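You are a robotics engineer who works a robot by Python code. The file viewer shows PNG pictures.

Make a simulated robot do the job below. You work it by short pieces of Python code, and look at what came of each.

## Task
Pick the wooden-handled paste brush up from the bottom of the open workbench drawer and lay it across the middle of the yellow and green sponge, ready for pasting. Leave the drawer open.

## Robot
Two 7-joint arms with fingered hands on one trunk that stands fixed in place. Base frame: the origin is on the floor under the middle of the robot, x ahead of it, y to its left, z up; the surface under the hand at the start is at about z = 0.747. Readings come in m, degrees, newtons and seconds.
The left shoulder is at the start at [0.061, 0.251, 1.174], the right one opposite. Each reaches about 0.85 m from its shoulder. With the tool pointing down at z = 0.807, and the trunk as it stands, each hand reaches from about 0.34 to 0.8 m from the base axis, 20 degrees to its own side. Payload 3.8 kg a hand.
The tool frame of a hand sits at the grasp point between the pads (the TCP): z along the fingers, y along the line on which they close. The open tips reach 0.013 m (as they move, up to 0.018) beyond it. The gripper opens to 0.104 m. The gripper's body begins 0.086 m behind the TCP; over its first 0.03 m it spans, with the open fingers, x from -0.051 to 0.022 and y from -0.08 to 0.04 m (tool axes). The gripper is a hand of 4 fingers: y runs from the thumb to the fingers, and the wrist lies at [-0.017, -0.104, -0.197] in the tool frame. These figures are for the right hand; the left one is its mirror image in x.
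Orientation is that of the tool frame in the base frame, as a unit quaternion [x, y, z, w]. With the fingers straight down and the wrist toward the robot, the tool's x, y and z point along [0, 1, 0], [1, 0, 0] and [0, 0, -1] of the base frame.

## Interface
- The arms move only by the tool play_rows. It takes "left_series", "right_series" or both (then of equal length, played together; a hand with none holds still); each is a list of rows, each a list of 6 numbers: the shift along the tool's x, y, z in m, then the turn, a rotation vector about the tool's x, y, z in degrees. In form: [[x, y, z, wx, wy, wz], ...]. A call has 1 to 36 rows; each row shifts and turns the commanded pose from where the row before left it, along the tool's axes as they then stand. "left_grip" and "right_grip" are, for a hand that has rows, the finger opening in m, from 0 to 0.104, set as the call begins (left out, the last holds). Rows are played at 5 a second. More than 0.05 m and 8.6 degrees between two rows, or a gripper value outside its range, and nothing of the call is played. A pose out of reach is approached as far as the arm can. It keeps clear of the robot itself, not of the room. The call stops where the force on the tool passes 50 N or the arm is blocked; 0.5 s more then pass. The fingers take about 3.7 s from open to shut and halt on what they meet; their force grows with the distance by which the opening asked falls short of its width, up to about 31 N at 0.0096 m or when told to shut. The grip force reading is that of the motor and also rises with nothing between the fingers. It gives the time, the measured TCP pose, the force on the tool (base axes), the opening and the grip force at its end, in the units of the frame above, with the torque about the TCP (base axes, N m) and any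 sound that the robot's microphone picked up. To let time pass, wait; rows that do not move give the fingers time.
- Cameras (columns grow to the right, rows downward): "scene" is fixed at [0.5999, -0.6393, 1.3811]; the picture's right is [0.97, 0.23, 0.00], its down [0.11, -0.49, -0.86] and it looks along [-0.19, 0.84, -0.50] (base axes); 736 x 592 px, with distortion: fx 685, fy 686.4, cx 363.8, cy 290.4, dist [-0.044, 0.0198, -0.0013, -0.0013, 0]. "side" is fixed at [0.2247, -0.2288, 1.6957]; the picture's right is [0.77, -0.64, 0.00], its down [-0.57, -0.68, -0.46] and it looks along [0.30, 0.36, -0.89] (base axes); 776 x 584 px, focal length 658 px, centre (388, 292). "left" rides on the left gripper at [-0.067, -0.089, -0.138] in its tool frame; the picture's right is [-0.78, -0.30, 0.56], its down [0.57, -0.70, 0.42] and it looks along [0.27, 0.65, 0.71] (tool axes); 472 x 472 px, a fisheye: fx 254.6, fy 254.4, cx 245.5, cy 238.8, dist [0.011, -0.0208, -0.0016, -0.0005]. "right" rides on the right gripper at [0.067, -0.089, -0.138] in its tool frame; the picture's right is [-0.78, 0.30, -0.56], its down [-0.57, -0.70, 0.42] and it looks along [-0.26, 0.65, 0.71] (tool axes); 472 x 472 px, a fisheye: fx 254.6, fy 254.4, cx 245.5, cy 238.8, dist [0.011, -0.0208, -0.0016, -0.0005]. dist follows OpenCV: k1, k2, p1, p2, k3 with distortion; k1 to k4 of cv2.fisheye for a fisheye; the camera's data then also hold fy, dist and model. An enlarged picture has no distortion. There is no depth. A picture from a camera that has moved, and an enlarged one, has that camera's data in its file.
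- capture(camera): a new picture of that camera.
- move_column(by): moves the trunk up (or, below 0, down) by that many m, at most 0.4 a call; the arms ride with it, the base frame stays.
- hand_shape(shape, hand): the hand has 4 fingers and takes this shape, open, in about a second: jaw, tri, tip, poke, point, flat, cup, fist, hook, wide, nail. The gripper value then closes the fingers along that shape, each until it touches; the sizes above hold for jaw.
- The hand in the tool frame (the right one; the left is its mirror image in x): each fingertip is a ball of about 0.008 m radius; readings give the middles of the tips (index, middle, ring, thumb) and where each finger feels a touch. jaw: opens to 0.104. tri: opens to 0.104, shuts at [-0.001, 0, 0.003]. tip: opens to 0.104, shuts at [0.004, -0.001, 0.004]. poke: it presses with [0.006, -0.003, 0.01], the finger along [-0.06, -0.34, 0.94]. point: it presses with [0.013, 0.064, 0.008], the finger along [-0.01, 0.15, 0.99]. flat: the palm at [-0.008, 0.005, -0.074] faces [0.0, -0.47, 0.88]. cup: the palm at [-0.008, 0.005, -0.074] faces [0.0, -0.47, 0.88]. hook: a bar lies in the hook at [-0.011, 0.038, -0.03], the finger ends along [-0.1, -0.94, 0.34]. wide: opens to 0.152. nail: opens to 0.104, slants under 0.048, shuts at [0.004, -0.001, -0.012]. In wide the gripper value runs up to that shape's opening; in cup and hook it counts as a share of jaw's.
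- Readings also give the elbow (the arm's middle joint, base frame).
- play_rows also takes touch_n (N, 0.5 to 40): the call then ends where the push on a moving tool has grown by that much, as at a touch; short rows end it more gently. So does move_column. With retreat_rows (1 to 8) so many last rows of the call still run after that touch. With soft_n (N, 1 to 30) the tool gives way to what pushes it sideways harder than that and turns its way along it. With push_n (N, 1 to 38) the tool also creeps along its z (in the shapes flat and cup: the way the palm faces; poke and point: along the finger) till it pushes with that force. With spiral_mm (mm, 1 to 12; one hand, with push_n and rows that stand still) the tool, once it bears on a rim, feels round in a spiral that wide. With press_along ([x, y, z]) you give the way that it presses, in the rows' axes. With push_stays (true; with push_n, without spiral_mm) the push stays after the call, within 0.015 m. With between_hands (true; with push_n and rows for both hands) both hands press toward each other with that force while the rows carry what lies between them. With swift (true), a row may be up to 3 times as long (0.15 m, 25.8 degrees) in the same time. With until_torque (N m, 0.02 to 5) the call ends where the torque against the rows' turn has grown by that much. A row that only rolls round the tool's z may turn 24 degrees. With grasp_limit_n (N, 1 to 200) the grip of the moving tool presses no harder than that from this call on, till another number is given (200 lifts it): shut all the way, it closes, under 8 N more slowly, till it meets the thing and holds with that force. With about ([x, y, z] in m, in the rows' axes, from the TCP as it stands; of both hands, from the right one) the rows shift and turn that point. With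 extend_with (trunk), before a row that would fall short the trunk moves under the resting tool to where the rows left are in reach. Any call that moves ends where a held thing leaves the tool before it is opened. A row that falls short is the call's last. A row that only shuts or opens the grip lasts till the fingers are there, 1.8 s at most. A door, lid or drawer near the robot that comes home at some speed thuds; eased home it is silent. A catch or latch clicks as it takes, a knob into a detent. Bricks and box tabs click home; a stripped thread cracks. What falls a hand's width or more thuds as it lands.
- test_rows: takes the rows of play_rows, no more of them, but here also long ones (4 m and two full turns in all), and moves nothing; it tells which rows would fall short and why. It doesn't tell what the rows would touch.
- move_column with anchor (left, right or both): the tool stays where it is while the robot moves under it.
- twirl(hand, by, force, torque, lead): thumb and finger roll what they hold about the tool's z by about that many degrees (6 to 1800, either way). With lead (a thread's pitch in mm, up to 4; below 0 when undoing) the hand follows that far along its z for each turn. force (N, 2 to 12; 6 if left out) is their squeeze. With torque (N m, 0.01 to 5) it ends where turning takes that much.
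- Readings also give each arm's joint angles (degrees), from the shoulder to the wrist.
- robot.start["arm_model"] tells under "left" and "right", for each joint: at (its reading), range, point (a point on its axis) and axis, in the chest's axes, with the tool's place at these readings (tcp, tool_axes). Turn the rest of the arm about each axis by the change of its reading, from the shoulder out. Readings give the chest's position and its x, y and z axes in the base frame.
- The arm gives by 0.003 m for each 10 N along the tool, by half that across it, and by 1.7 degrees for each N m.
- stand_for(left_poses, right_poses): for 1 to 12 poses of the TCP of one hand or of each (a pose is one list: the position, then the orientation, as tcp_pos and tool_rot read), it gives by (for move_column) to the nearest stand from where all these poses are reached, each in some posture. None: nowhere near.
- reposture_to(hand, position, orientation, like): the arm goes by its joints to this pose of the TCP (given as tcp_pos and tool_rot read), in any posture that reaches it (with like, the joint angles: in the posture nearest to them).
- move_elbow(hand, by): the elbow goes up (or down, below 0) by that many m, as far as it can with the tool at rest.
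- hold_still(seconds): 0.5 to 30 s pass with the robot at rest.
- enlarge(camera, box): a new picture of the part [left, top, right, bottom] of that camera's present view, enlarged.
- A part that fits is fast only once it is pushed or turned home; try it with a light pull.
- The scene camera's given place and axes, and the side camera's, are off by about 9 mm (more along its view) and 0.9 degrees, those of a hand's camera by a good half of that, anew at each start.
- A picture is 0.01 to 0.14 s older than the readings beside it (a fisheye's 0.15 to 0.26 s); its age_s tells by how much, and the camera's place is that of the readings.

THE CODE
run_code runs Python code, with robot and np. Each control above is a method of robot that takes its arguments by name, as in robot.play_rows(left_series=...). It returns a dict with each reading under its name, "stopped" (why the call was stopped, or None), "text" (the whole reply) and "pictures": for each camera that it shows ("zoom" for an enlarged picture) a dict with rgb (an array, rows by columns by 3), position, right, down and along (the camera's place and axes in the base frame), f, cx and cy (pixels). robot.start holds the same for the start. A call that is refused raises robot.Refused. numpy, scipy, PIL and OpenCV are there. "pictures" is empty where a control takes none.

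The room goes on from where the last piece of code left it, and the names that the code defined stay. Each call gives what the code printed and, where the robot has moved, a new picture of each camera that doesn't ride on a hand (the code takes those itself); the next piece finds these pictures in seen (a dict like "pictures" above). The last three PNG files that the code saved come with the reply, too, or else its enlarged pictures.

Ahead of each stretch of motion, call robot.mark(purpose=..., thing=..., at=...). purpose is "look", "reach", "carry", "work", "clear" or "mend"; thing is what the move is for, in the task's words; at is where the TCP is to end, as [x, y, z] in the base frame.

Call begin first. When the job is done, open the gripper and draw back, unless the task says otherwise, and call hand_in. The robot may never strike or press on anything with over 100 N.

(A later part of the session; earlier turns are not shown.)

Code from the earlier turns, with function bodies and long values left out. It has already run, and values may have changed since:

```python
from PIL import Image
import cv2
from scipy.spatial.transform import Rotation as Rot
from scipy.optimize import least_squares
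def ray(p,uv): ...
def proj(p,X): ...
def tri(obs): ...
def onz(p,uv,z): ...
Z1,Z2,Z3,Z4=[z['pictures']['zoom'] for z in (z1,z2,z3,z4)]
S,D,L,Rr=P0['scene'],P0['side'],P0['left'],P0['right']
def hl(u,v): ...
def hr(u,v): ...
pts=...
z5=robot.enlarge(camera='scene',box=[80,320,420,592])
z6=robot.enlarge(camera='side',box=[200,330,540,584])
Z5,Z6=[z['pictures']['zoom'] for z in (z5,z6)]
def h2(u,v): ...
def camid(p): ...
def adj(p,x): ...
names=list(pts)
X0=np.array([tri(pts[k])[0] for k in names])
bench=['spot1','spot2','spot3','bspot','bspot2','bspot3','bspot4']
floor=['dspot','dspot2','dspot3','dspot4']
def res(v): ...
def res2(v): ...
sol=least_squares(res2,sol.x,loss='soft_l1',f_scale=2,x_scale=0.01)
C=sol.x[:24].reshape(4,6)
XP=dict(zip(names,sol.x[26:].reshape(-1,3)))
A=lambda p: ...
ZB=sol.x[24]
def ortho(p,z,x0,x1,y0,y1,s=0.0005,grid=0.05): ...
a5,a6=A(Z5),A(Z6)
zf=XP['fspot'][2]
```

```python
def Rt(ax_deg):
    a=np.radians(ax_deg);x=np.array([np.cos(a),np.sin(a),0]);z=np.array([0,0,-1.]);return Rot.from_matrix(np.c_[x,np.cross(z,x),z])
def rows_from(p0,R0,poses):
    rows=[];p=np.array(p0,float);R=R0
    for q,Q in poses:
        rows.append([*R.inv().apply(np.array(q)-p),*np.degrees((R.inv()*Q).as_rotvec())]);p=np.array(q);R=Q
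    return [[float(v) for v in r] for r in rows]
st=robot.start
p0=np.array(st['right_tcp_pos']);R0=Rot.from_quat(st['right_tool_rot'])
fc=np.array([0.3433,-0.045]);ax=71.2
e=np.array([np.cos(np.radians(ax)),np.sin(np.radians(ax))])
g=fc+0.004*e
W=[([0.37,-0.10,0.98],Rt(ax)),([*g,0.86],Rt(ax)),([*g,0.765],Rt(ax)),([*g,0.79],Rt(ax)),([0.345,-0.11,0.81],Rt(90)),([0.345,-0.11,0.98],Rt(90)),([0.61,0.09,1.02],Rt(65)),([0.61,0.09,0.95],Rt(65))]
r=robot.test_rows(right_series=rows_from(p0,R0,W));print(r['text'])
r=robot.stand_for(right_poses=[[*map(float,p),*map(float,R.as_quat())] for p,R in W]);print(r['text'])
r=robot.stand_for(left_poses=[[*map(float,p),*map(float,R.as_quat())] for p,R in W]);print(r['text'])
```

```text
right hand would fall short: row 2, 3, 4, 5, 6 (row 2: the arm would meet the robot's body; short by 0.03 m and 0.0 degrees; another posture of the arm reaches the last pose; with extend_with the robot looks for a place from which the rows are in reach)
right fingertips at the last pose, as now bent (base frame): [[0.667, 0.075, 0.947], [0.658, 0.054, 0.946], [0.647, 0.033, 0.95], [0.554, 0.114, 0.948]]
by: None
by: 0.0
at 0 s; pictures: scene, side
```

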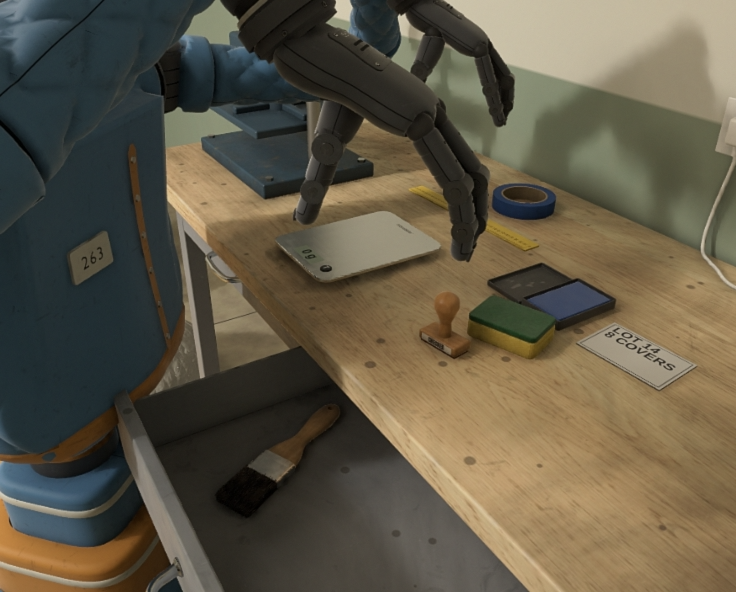

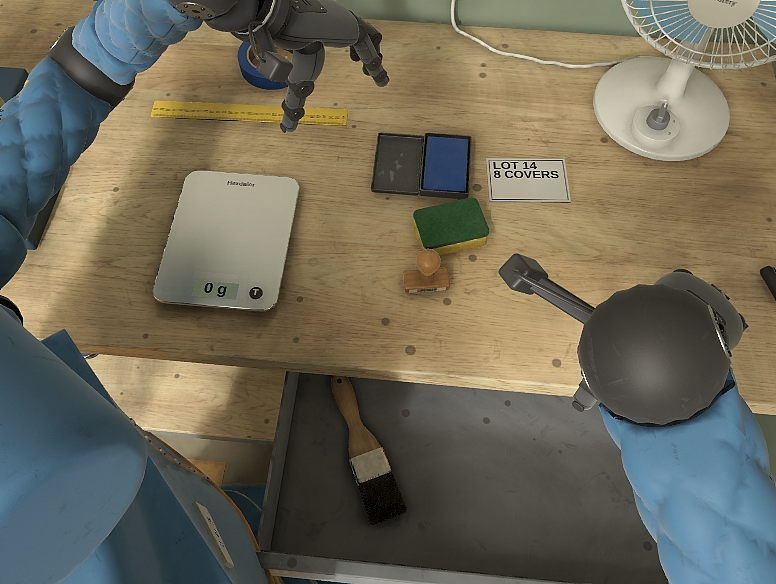

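```python
pl=np.array(st['left_tcp_pos']);Rl=Rot.from_quat(st['left_tool_rot'])
Wl=[([0.36,-0.04,0.98],Rt(ax))]+W[1:]
r=robot.test_rows(left_series=rows_from(pl,Rl,Wl));print(r['text']);print({k:v for k,v in r.items() if k not in('text','pictures')})
def RT(a,tx=0,ty=0): return Rt(a)*Rot.from_euler('yx',[ty,tx],degrees=True)
for tx in(0,-8,-15,-22):
  for ty in (0,10,20):
    R=RT(ax,tx,ty)
    W2=[([0.37,-0.10,0.98],R),([*g,0.86],R),([*g,0.765],R)]
    r=robot.test_rows(right_series=rows_from(p0,R0,W2))
    print(tx,ty,'wrist',np.r_[g,.765]+R.apply([-.017,-.104,-.197]),r['text'].split('\n')[0][:220])
```

```text
every row is in reach
left fingertips at the last pose, as now bent (base frame): [[0.657, 0.056, 0.947], [0.668, 0.076, 0.946], [0.678, 0.098, 0.951], [0.554, 0.117, 0.949]]
{'stopped': None, 'every row is in reach': '', 'left fingertips at the last pose, as now bent (base frame)': [[0.657, 0.056, 0.947], [0.668, 0.076, 0.946], [0.678, 0.098, 0.951], [0.554, 0.117, 0.949]]}
0 0 wrist [ 0.2407 -0.0238  0.962 ] right hand would fall short: row 2, 3 (row 2: the arm would meet the robot's body; short by 0.03 m and 0.0 degrees; another posture of the arm reaches the last pose; with extend_with the robot looks for a place from whic
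0 10 wrist [ 0.2297 -0.0559  0.9561] right hand would fall short: row 1, 2, 3 (row 1: joint 4 at its end (1 is at the shoulder); short by 0.042 m and 3.0 degrees; another posture of the arm reaches the last pose; with extend_with the robot looks for a place
0 20 wrist [ 0.2193 -0.0866  0.9443] right hand would fall short: row 1, 2, 3 (row 1: joint 4 at its end (1 is at the shoulder); short by 0.075 m and 8.0 degrees; another posture of the arm reaches the last pose; with extend_with the robot looks for a place
-8 0 wrist [ 0.2157 -0.0153  0.9456] right hand would fall short: row 2, 3 (row 2: the arm would meet the robot's body; short by 0.101 m and 0.0 degrees; the last pose is in reach with the trunk moved by 0.05 m; with extend_with the robot looks for a place 
-8 10 wrist [ 0.2055 -0.0477  0.9397] right hand would fall short: row 1, 2, 3 (row 1: joint 4 at its end (1 is at the shoulder); short by 0.075 m and 6.0 degrees; the last pose is in reach with the trunk moved by 0.05 m; with extend_with the robot looks for
-8 20 wrist [ 0.1966 -0.0789  0.9281] right hand would fall short: row 1, 2, 3 (row 1: joint 4 at its end (1 is at the shoulder); short by 0.097 m and 10.0 degrees; the last pose is in reach with the trunk moved by 0.05 m; with extend_with the robot looks fo
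-15 0 wrist [ 0.1957 -0.0085  0.9284] right hand would fall short: row 1, 2, 3 (row 1: joint 4 at its end (1 is at the shoulder); short by 0.057 m and 5.0 degrees; the last pose is in reach with the trunk moved by 0.05 m; with extend_with the robot looks for
-15 10 wrist [ 0.1863 -0.0411  0.9226] right hand would fall short: row 1, 2, 3 (row 1: joint 4 at its end (1 is at the shoulder); short by 0.096 m and 9.0 degrees; the last pose is in reach with the trunk moved by 0.05 m; with extend_with the robot looks for
-15 20 wrist [ 0.1787 -0.0728  0.9113] right hand would fall short: row 1, 2, 3 (row 1: joint 4 at its end (1 is at the shoulder); short by 0.113 m and 13.0 degrees; the last pose is in reach with the trunk moved by 0.05 m; with extend_with the robot looks fo
-22 0 wrist [ 0.178  -0.0024  0.9087] right hand would fall short: row 1, 2, 3 (row 1: joint 4 at its end (1 is at the shoulder); short by 0.088 m and 10.0 degrees; the last pose is in reach with the trunk moved by 0.05 m; with extend_with the robot looks fo
-22 10 wrist [ 0.1691 -0.0353  0.9032] right hand would fall short: row 1, 2, 3 (row 1: joint 4 at its end (1 is at the shoulder); short by 0.113 m and 13.0 degrees; the last pose is in reach with the trunk moved by 0.05 m; with extend_with the robot looks fo
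-22 20 wrist [ 0.1629 -0.0674  0.8923] right hand would fall short: row 1, 2, 3 (row 1: joint 4 at its end (1 is at the shoulder); short by 0.126 m and 16.0 degrees; the last pose is in reach with the trunk moved by 0.05 m; with extend_with the robot looks fo
at 0 s; pictures: scene, side
```

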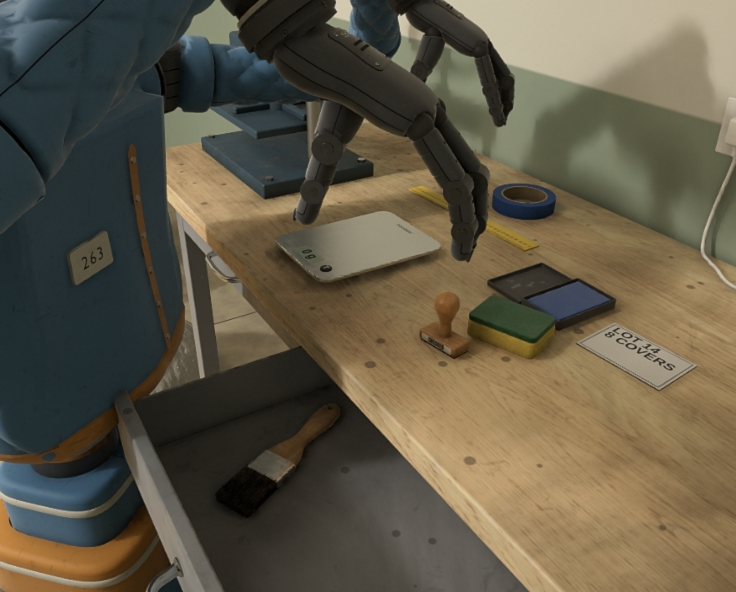

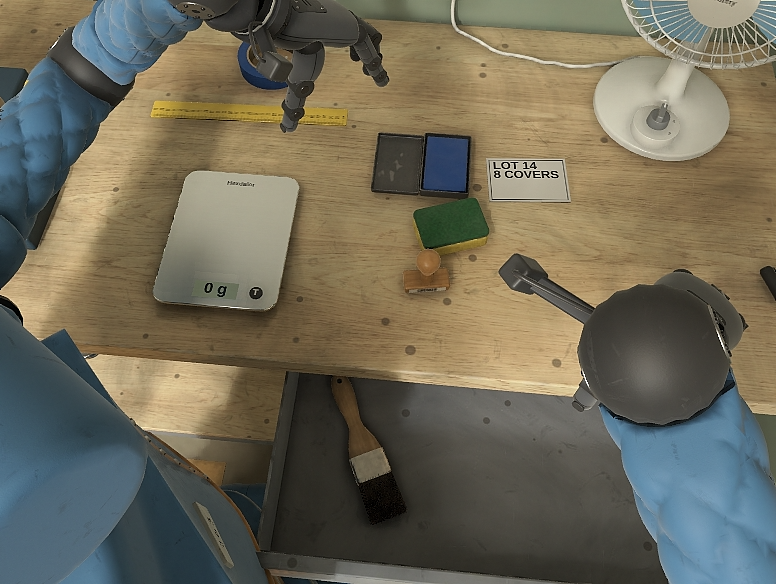

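```python
M=st['arm_model']['left']
def fk(q,rd=st):
    pts_=np.array(M['point']);axs=np.array(M['axis']);R=np.eye(3);t=np.zeros(3);J=[]
    for i in range(7):
        J.append(R@pts_[i]+t)
        Ri=Rot.from_rotvec(axs[i]/np.linalg.norm(axs[i])*np.radians(q[i]-M['at'][i])).as_matrix()
        t=t+R@(pts_[i]-Ri@pts_[i]);R=R@Ri
    Cx=np.array(rd['chest axes']).T;c=np.array(rd['chest position'])
    return Cx@(R@np.array(M['tcp'])+t)+c,Rot.from_matrix(Cx@R@np.array(M['tool_axes']).T),np.array([Cx@j+c for j in J])
print(fk(M['at'])[0],fk(M['at'])[2])
rg=np.array(M['range'])
def ik(p,R,q0,ez=None):
    def f(q):
        a,B,J=fk(q);r=[*(a-p)*100,*(B.inv()*R).as_rotvec()*30,*(q-q0)*0.002]
        if ez: r.append((J[3][2]-ez)*20)
        return r
    s=least_squares(f,np.clip(q0,rg[:,0]+.1,rg[:,1]-.1),bounds=(rg[:,0],rg[:,1]));return s.x
q=np.array(M['at']);pp,RR=pl,Rl
for p,R in Wl:
    for t in np.linspace(0,1,11)[1:]:
        q=ik(pp+(np.array(p)-pp)*t,RR*Rot.from_rotvec((RR.inv()*R).as_rotvec()*t),q)
    pp,RR=np.array(p),R
    a,B,J=fk(q);print(np.round(p,3),np.round(q),'elbow',J[3],'wrist',J[5],np.linalg.norm(a-pp).round(4))
    if abs(p[2]-.765)<1e-6: qg=q.copy()
for ez in(.92,.96,1.0,1.05,1.1,1.15):
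    q=ik(np.r_[g,.765],Rt(ax),qg,ez);a,B,J=fk(q);print(ez,np.round(q),J[3])
print('press base',[onz(A(S),u,.901) for u in[(267,198),(373,175),(203,149)]])
z7=robot.enlarge(camera='scene',box=[140,0,440,240])
Image.fromarray(z7['pictures']['zoom']['rgb']).save('z7.png')
```

```text
[0.5037 0.2236 1.1564] [[0.0609 0.1813 1.1744]
 [0.061  0.2504 1.1743]
 [0.1338 0.3123 1.1596]
 [0.32   0.4424 1.1455]
 [0.3633 0.3852 1.2148]
 [0.3977 0.2407 1.3521]
 [0.4312 0.2407 1.3085]]
[ 0.36 -0.04  0.98] [  74.    8.  -73.  130.   40. -114.   81.] elbow [0.3633 0.2674 1.0598] wrist [0.2664 0.0096 1.1765] 0.0
[ 0.345 -0.041  0.86 ] [  64.   12.  -90.  127.   23. -102.   84.] elbow [0.333  0.2911 1.0037] wrist [0.251  0.0084 1.0565] 0.0
[ 0.345 -0.041  0.765] [ 58.  14. -99. 117.  11. -89.  86.] elbow [0.3073 0.302  0.9708] wrist [0.251  0.0084 0.9615] 0.0
[ 0.345 -0.041  0.79 ] [ 59.  14. -97. 120.  14. -93.  85.] elbow [0.3141 0.3006 0.9789] wrist [0.251  0.0084 0.9865] 0.0
[ 0.345 -0.11   0.81 ] [  55.   -4.  -92.  106.   13. -109.   96.] elbow [0.3021 0.1966 0.9652] wrist [ 0.2404 -0.0931  1.0065] 0.0
[ 0.345 -0.11   0.98 ] [  90.   -9.  -86.  114.   52. -115.  112.] elbow [0.3732 0.1723 1.1397] wrist [ 0.2404 -0.0931  1.1765] 0.0
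[0.61 0.09 1.02] [ 92.  31. -77.  92.  65. -71.  37.] elbow [0.353  0.3896 1.1614] wrist [0.5223 0.1494 1.2165] 0.0
[0.61 0.09 0.95] [ 86.  31. -80.  92.  59. -65.  39.] elbow [0.3483 0.3918 1.1272] wrist [0.5223 0.1494 1.1465] 0.0
0.92 [ 43.  15. -85. 117.   3. -91.  71.] [0.254  0.3046 0.9202]
0.96 [ 55.  15. -96. 117.  10. -90.  83.] [0.2976 0.3038 0.96  ]
1.0 [  65.   13. -105.  117.   15.  -88.   93.] [0.3301 0.2943 0.9999]
1.05 [  76.    9. -116.  117.   21.  -84.  105.] [0.3589 0.273  1.0499]
1.1 [  86.    3. -125.  117.   26.  -79.  117.] [0.3759 0.2424 1.0998]
1.15 [  95.   -5. -133.  117.   30.  -72.  129.] [0.3801 0.2018 1.1497]
press base [array([0.1544, 0.4733, 0.901 ]), array([0.3189, 0.6404, 0.901 ]), array([-0.0849,  0.7083,  0.901 ])]
at 0 s; pictures: z7.png
```

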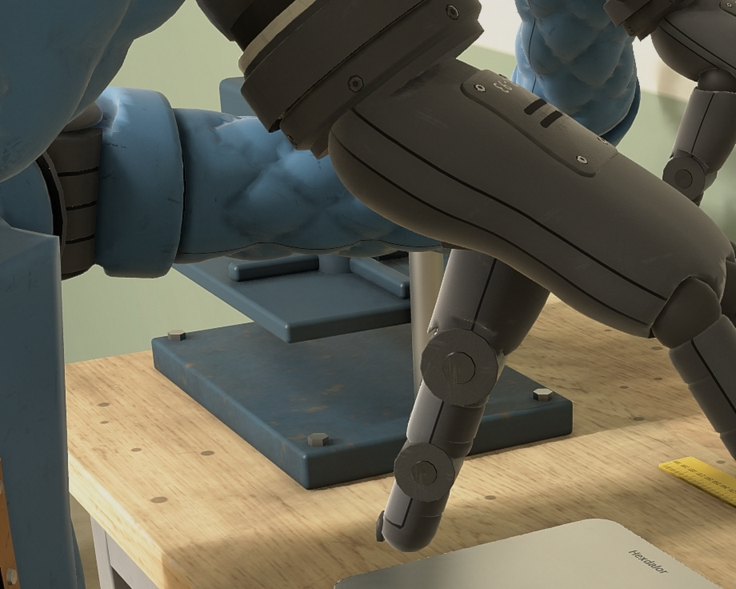

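```python
from scipy.interpolate import CubicSpline, PchipInterpolator
print('label',tri([(A(S),(90,258)),(A(D),(215,535))]))
def pose(r): return np.array(r['left_tcp_pos']),Rot.from_quat(r['left_tool_rot'])
def path(p,R,wps,n):
    P=np.array([p]+[w[0] for w in wps],float);V=np.array([np.zeros(3)]+[(R.inv()*w[1]).as_rotvec() for w in wps])
    d=np.r_[0,np.cumsum(np.maximum(np.linalg.norm(np.diff(P,axis=0),axis=1),0.25*np.linalg.norm(np.diff(V,axis=0),axis=1)))]
    f=PchipInterpolator(d,np.c_[P,V]);t=(1-np.cos(np.pi*np.arange(1,n+1)/n))/2*d[-1]
    return [(v[:3],R*Rot.from_rotvec(v[3:])) for v in f(t)]
def show(r):
    print('stopped',r['stopped']);print('\n'.join(l for l in r['text'].split('\n') if not l.startswith('right')))
pre=np.array([0.346,-0.052,0.94])
ps=path(pl,Rl,[(pre,Rt(ax))],16)
rows=rows_from(pl,Rl,ps)
t=robot.test_rows(left_series=rows);print(t['text'])
if 'every row is in reach' in t['text']:
    robot.mark(purpose='reach',thing='wooden-handled paste brush',at=[float(g[0]),float(g[1]),0.766])
    r=robot.hand_shape(shape='tri',hand='left')
    r=robot.play_rows(left_series=rows,left_grip=0.078);show(r);cmd=ps[-1]
    c1=robot.capture(camera='left')['pictures']['left']
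    Image.fromarray(c1['rgb']).resize((1416,1416),Image.LANCZOS).save('h.png')
```

```text
label (array([ 0.1536, -0.0577,  1.0401]), [0.0002, 0.0002])
every row is in reach
left fingertips at the last pose, as now bent (base frame): [[0.397, -0.081, 0.937], [0.405, -0.06, 0.936], [0.413, -0.037, 0.94], [0.288, -0.032, 0.939]]
stopped None
t: 5.0
left_tcp_pos: [0.3454, -0.0515, 0.9399]
left_tool_rot: [0.813, 0.583, 0.0, 0.0]
left_ft_force: [0.7, -0.5, 0.1]
left_moment: [-0.02, -0.01, -0.05]
left_width: 0.0775
left_finger_force: 0.1
left_shape: tri
left_fingertips: [[-0.0114, 0.0459, 0.0039], [0.0108, 0.0466, 0.0037], [0.0299, -0.0069, -0.0539], [-0.0002, -0.0475, 0.0024]]
left_joint angles: [85.7, 8.6, -90.2, 131.9, 43.7, -103.0, 97.9]
left_elbow: [0.3793, 0.2701, 1.1142]
left joints allow a turn about the tool's z of: [260.0, -70.0]
trunk travel left (down, up): [-0.326, 0.43]
chest position: [0.051, -0.0061, 1.1759]
chest axes: [[0.9931, 0.0006, -0.1173], [0.0, 1.0, 0.0055], [0.1173, -0.0054, 0.9931]]
at 5 s; pictures: scene, side, h.png
```

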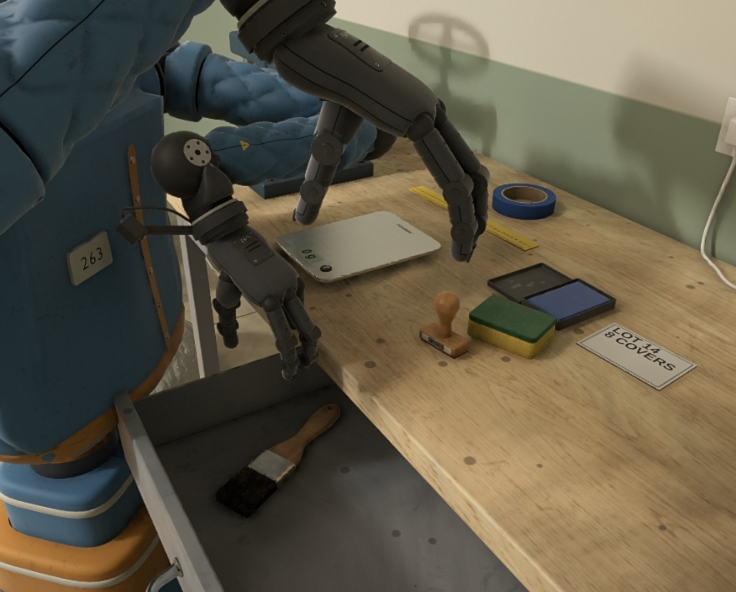

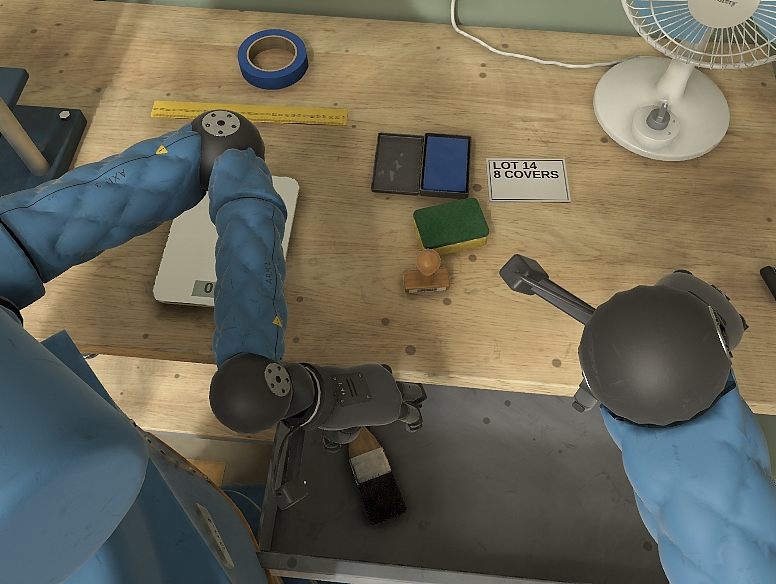

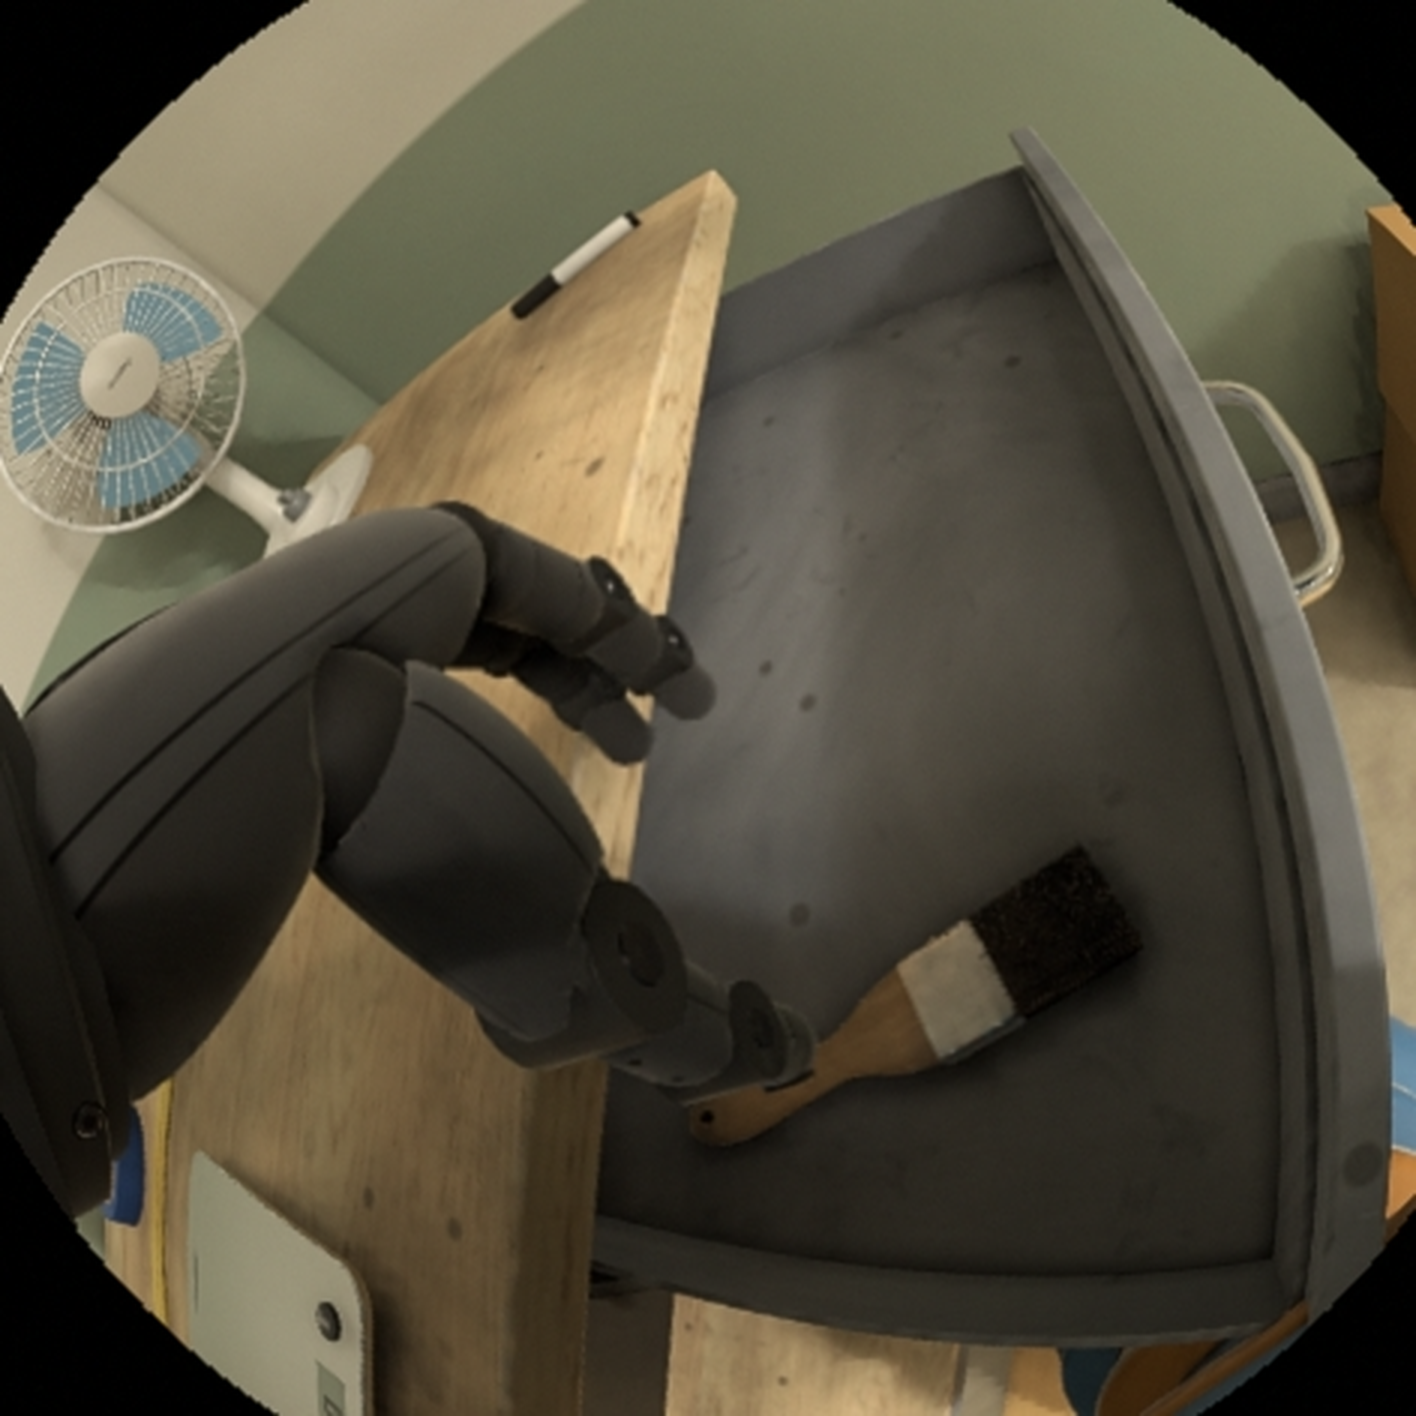

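```python
def h3(u,v): return ((u-1)/3,(v-1)/3)
p1,R1=pose(r); r1=r
c1['Rtool']=R1; L['Rtool']=Rl
def camid(p):
    if 'Rtool' in p: return 2
    for i,q in enumerate((S,D,L,Rr)):
        if np.allclose(p['position'],q['position']): return i
def adj(p,x):
    x=np.array(x)
    if 'Rtool' in p:
        Q=p['Rtool']*Rl.inv();x=np.r_[Q.apply(x[:3]),Q.apply(x[3:])]
    q=dict(p);R=Rot.from_rotvec(x[3:]).as_matrix()
    q['position']=np.array(p['position'])+x[:3]
    for k in('right','down','along'): q[k]=R@np.array(p[k])
    return q
new={'hole':(707,1115),'dspot':(799,913),'dspot2':(808,702),'dspot4':(766,667),'fspot':(1361,1163),'bspot3':(454,1228),'bspot4':(594,466),'fer_hr':(899,965),'fer_br':(968,921),'fer_hl':(940,1058),'fer_bl':(1018,1013),'Tbtn':(328,1320)}
for k,u in new.items(): print(k,proj(A(c1),XP[k])[0]*3+1,proj(c1,XP[k])[0]*3+1,u)
tips=p1+R1.apply(r['left_fingertips'])
print(proj(A(c1),tips)*3+1,proj(c1,tips)*3+1)
z8=robot.enlarge(camera='scene',box=[200,280,340,392])['pictures']['zoom']
z9=robot.enlarge(camera='side',box=[300,360,440,465])['pictures']['zoom']
def draw(p,X,rad=0.008,sc=1):
    im=cv2.resize(p['rgb'],None,fx=sc,fy=sc,interpolation=cv2.INTER_CUBIC)
    im=(255*(im/255.)**0.7).astype(np.uint8)
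    for x in X:
        for q,col in((A(p),(0,255,0)),(p,(255,0,0))):
            u=proj(q,x)[0];rr=rad*p['f']/np.linalg.norm(x-p['position'])
            cv2.circle(im,(int(round((u[0]+.5)*sc)),int(round((u[1]+.5)*sc))),max(2,int(rr*sc)),col,1)
    return im
Image.fromarray(draw(z8,tips)).save('a.png');Image.fromarray(draw(z9,tips)).save('b.png');Image.fromarray(draw(c1,tips,sc=3)[500:1200,450:1200]).save('c.png')
```

```text
hole [ 710.998  1117.0013] [ 724.0847 1114.9194] (707, 1115)
dspot [803.7316 915.4943] [815.8727 916.1128] (799, 913)
dspot2 [812.912  705.6453] [824.6195 708.3282] (808, 702)
dspot4 [770.3924 671.5396] [782.0709 674.0379] (766, 667)
fspot [1360.487  1163.2804] [1361.8037 1160.2369] (1361, 1163)
bspot3 [ 460.7267 1226.8107] [ 481.4571 1224.9321] (454, 1228)
bspot4 [600.7934 468.5124] [616.0456 472.9076] (594, 466)
fer_hr [899.8848 962.4322] [911.6478 962.9054] (899, 965)
fer_br [970.7989 924.734 ] [981.5174 926.0377] (968, 921)
fer_hl [ 939.8474 1056.102 ] [ 950.8443 1055.0481] (940, 1058)
fer_bl [1016.9319 1016.8311] [1026.706  1016.6515] (1018, 1013)
Tbtn [ 332.6461 1317.6118] [ 351.3185 1315.9094] (328, 1320)
[[ 706.5399  697.4469]
 [ 642.9236  743.2398]
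 [ 438.7567  880.7787]
 [ 790.4418 1051.1856]] [[ 730.9495  706.2316]
 [ 667.6462  750.5608]
 [ 476.5394  889.3756]
 [ 817.7695 1052.3492]]
at 5 s; pictures: a.png, b.png, c.png
```

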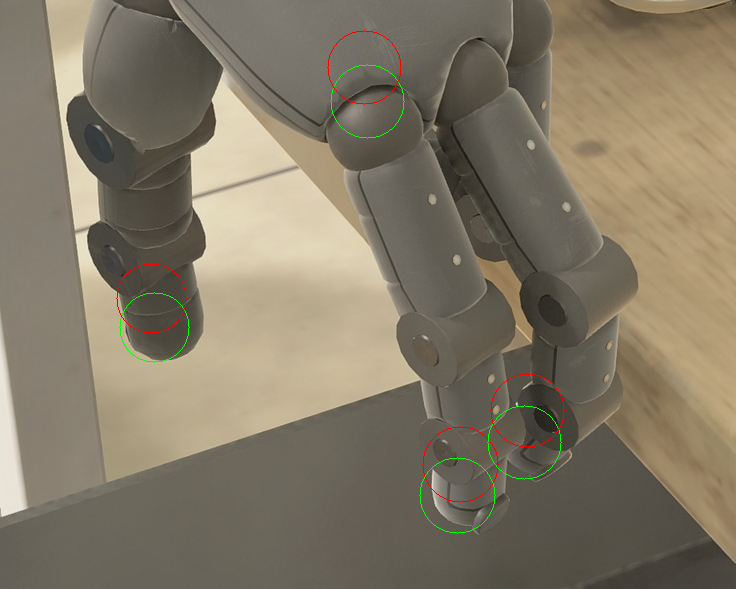

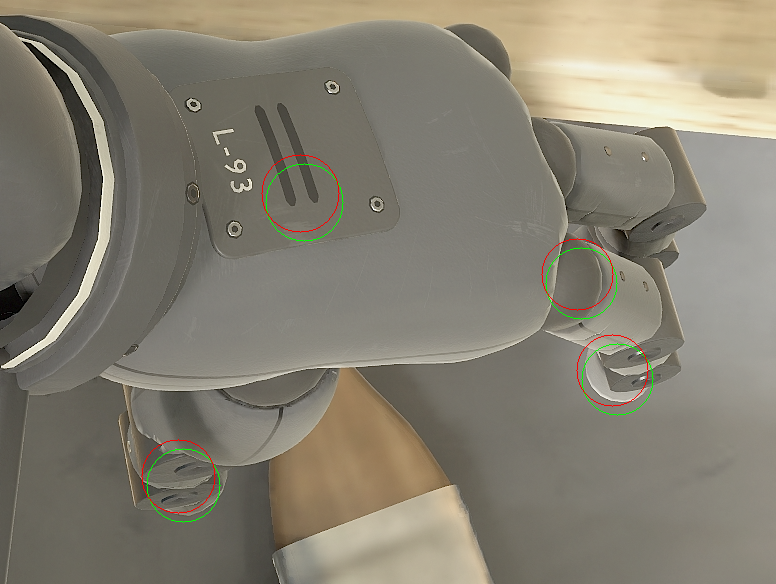

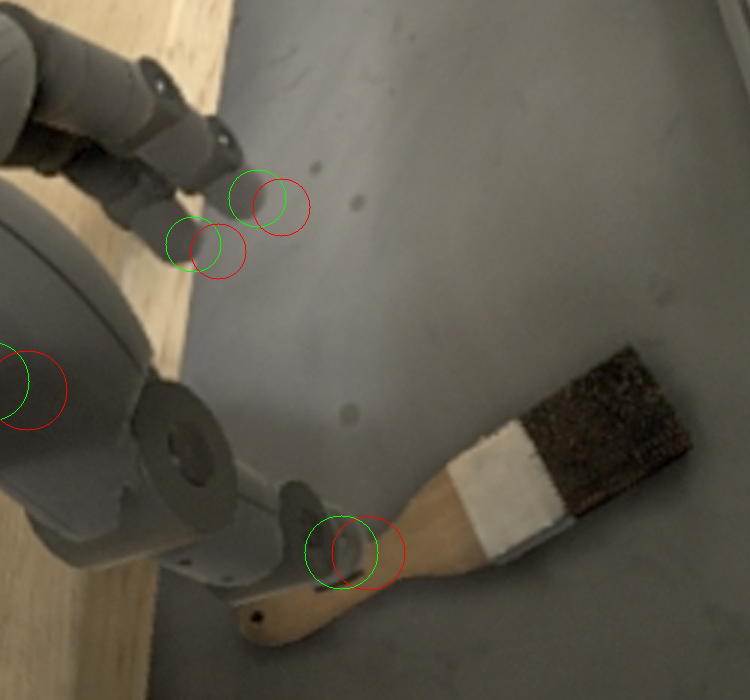

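```python
for k,u in new.items(): pts[k]=pts[k]+[(c1,h3(*u))]
known=[(tips[0],c1,h3(686,690),1.5),(tips[1],c1,h3(624,736),1.5),(tips[3],c1,h3(780,1046),2.5),(tips[0],z8,(468,490),5),(tips[3],z8,(164,324),5),(tips[0],z9,(618,368),5),(tips[3],z9,(185,479),5)]
def res3(v):
    c=v[:24].reshape(4,6)
    return np.r_[res2(v),np.concatenate([(proj(adj(p,c[camid(p)]),X)[0]-uv)/s for X,p,uv,s in known])]
sol=least_squares(res3,sol.x,loss='soft_l1',f_scale=2,x_scale=0.01)
C=sol.x[:24].reshape(4,6);print(C,sol.x[24:26],sol.cost)
XP=dict(zip(names,sol.x[26:].reshape(-1,3)))
for k in('hole','fer_hl','fer_hr','fer_bl','fer_br','br_l','br_r','knob','sponge_c','fspot'): print(k,XP[k])
a2=A(Z2)
# silhouette of the ferrule at mid height
sil=np.array([onz(a2,u,.756) for u in[(321,323),(429,285),(457,359),(350,407)]]);print(sil,sil.mean(0))
fc3=np.mean([XP[k] for k in('fer_hl','fer_hr','fer_bl','fer_br')],0)
dv=XP['hole']-(XP['br_l']+XP['br_r'])/2;print(fc3,np.degrees(np.arctan2(dv[1],dv[0])))
```

```text
[[ 0.0047 -0.0015  0.0047  0.0054 -0.0006  0.0101]
 [ 0.0021  0.0017 -0.0023 -0.0002  0.0038  0.0012]
 [-0.0018 -0.0025 -0.0114 -0.0041  0.003  -0.008 ]
 [-0.0021  0.0037 -0.0013 -0.0003  0.0024  0.0002]] [0.8999 0.7476] 24.74769853218489
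hole [0.3836 0.079  0.7621]
fer_hl [ 0.3259 -0.0219  0.761 ]
fer_hr [ 0.368  -0.038   0.7625]
fer_bl [ 0.3133 -0.0562  0.7617]
fer_br [ 0.3565 -0.071   0.7602]
br_l [ 0.2924 -0.1096  0.7621]
br_r [ 0.3405 -0.1265  0.7591]
knob [0.5374 0.069  0.9614]
sponge_c [0.6156 0.1079 0.9299]
fspot [ 0.1858 -0.0954  0.8586]
[[ 0.3233 -0.0209  0.756 ]
 [ 0.3702 -0.0382  0.756 ]
 [ 0.359  -0.0709  0.756 ]
 [ 0.3106 -0.0571  0.756 ]] [ 0.3408 -0.0468  0.756 ]
[ 0.3409 -0.0468  0.7614] 71.19358356164199
at 5 s; pictures: none, as the robot has not moved
```

```python
fc=np.array([0.3408,-0.0468]);g=fc+0.003*e
ps=path(*cmd,[([0.343,-0.049,0.84],Rt(ax)),([*g,0.778],Rt(ax))],9)
rows=rows_from(*cmd,ps)
t=robot.test_rows(left_series=rows+[[0,0,.02,0,0,0]]);print(t['text'])
if 'every row is in reach' in t['text']:
    robot.mark(purpose='reach',thing='wooden-handled paste brush',at=[float(g[0]),float(g[1]),0.760])
    r=robot.play_rows(left_series=rows);show(r);cmd=ps[-1]
    c2=robot.capture(camera='left')['pictures']['left'];c2['Rtool']=pose(r)[1]
    Image.fromarray(c2['rgb']).resize((1416,1416),Image.LANCZOS).save('h.png')
    z=robot.enlarge(camera='scene',box=[120,300,400,540])['pictures']['zoom'];Image.fromarray(z['rgb']).save('a.png')
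```

```text
left hand would fall short: row 5, 6, 7, 8, 9, 10 (row 5: the arm would meet the robot's body; short by 0.028 m and 0.0 degrees; another posture of the arm reaches the last pose; with extend_with the robot looks for a place from which the rows are in reach)
left fingertips at the last pose, as now bent (base frame): [[0.381, -0.068, 0.754], [0.389, -0.048, 0.754], [0.344, -0.012, 0.812], [0.295, -0.028, 0.755]]
at 5 s; pictures: scene, side
```

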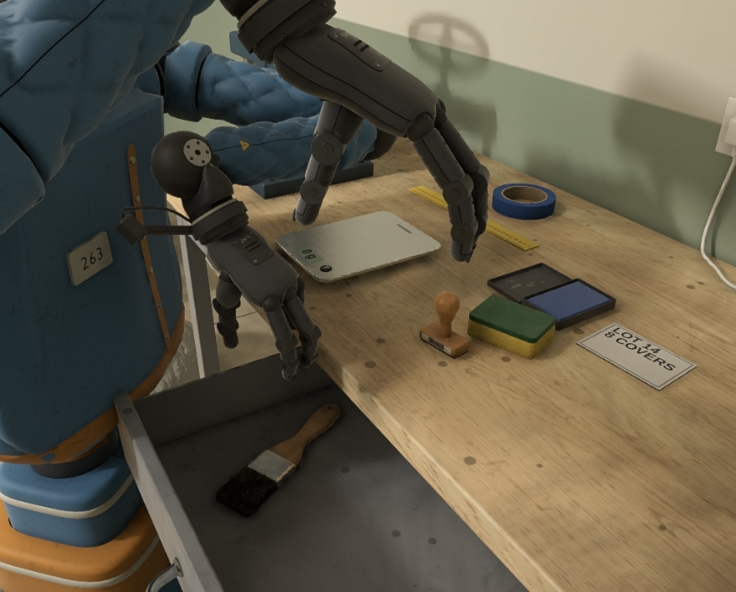

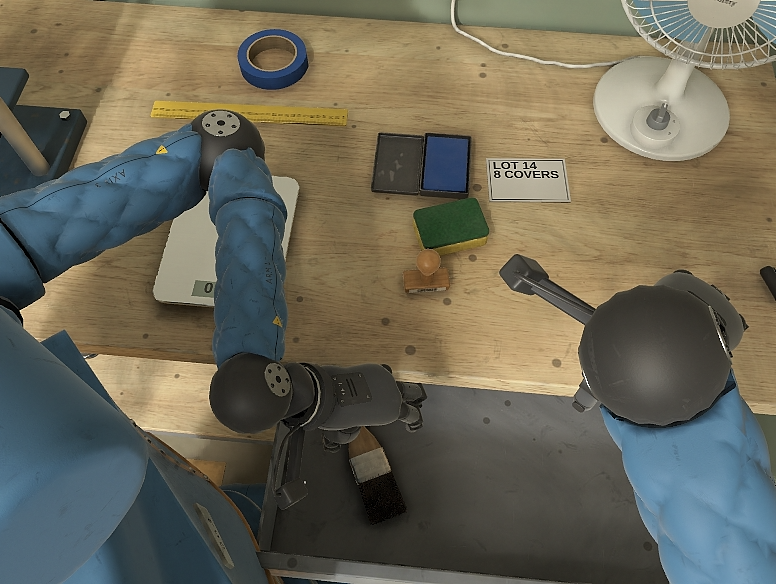

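```python
ny=np.array([e[1],-e[0]])
for off in(0.002,0.004,0.006,0.009):
  for ds in (0.003,):
    gg=fc+ds*e+off*ny
    ps=path(*cmd,[([gg[0]+.002,gg[1]-.004,0.84],Rt(ax)),([*gg,0.778],Rt(ax))],9)+[(np.r_[gg,.758],Rt(ax))]
    ps+=path(*ps[-1],[([gg[0]+.002,gg[1]-.003,0.785],Rt(ax)),([0.36,-0.115,0.815],Rt(93)),([0.362,-0.117,0.93],Rt(93)),([0.39,-0.09,1.0],Rt(88))],20)
    t=robot.test_rows(left_series=rows_from(*cmd,ps));print(off,ds,gg,t['text'].split('\n')[0])
```

```text
0.002 0.003 [ 0.3437 -0.0446] every row is in reach
0.004 0.003 [ 0.3456 -0.0452] every row is in reach
0.006 0.003 [ 0.3474 -0.0459] every row is in reach
0.009 0.003 [ 0.3503 -0.0469] every row is in reach
at 5 s; pictures: scene, side
```

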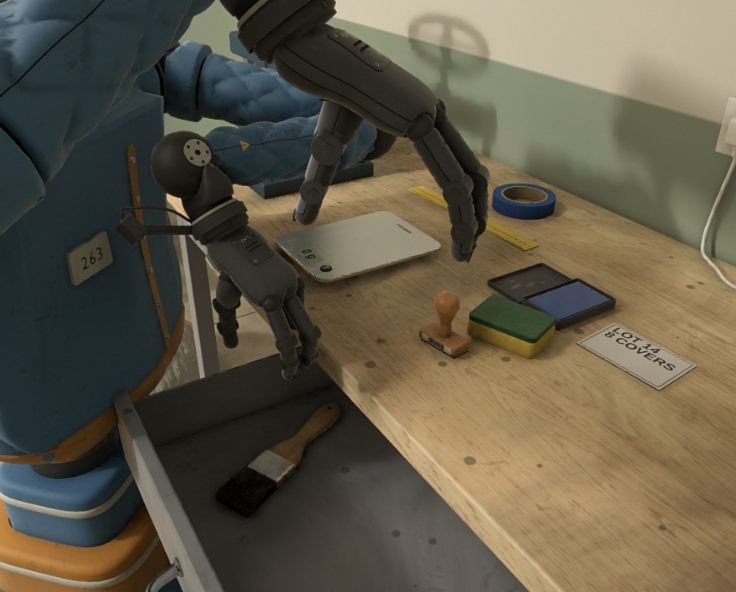

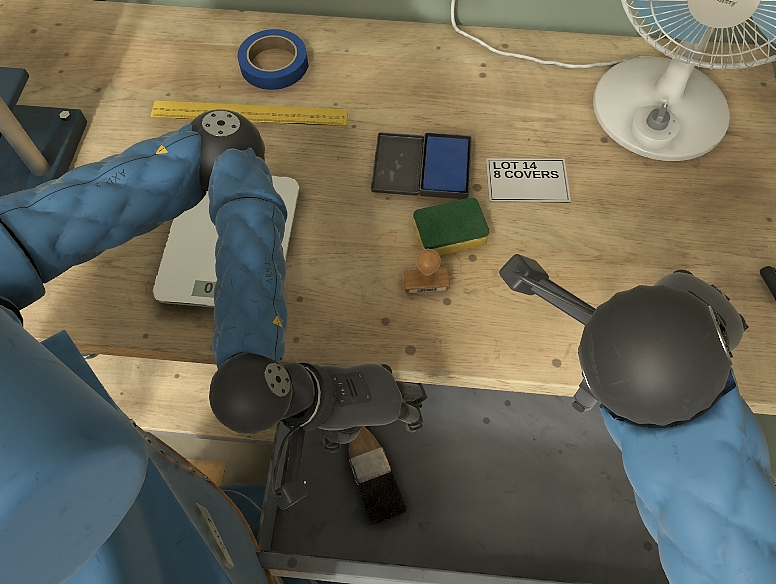

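```python
g=fc+0.003*e+0.003*ny
ps=path(*cmd,[([g[0]+.002,g[1]-.004,0.84],Rt(ax)),([*g,0.776],Rt(ax))],9)
rows=rows_from(*cmd,ps)
robot.mark(purpose='reach',thing='wooden-handled paste brush',at=[float(g[0]),float(g[1]),0.760])
r=robot.play_rows(left_series=rows);show(r);cmd=ps[-1]
c2=robot.capture(camera='left')['pictures']['left'];c2['Rtool']=pose(r)[1]
Image.fromarray(c2['rgb']).resize((1416,1416),Image.LANCZOS).save('h.png')
z=robot.enlarge(camera='scene',box=[110,300,400,540])['pictures']['zoom'];Image.fromarray(z['rgb']).save('a.png')
```

```text
stopped None
t: 7.2
left_tcp_pos: [0.3456, -0.0427, 0.7759]
left_tool_rot: [0.813, 0.583, 0.0, 0.0]
left_ft_force: [-0.3, -0.1, -0.6]
left_moment: [0.01, 0.01, 0.0]
left_width: 0.0775
left_finger_force: 0.0
left_shape: tri
left_fingertips: [[-0.0114, 0.0459, 0.0039], [0.0108, 0.0466, 0.0037], [0.0299, -0.0069, -0.0539], [-0.0002, -0.0475, 0.0024]]
left_joint angles: [72.5, 10.7, -111.2, 120.2, 19.6, -88.0, 101.4]
left_elbow: [0.351, 0.283, 1.035]
left joints allow a turn about the tool's z of: [90.0, -80.0]
trunk travel left (down, up): [-0.326, 0.43]
chest position: [0.0509, -0.0061, 1.1759]
chest axes: [[0.9931, 0.0006, -0.1173], [0.0, 1.0, 0.0054], [0.1173, -0.0054, 0.9931]]
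at 7 s; pictures: scene, side, h.png, a.png
```

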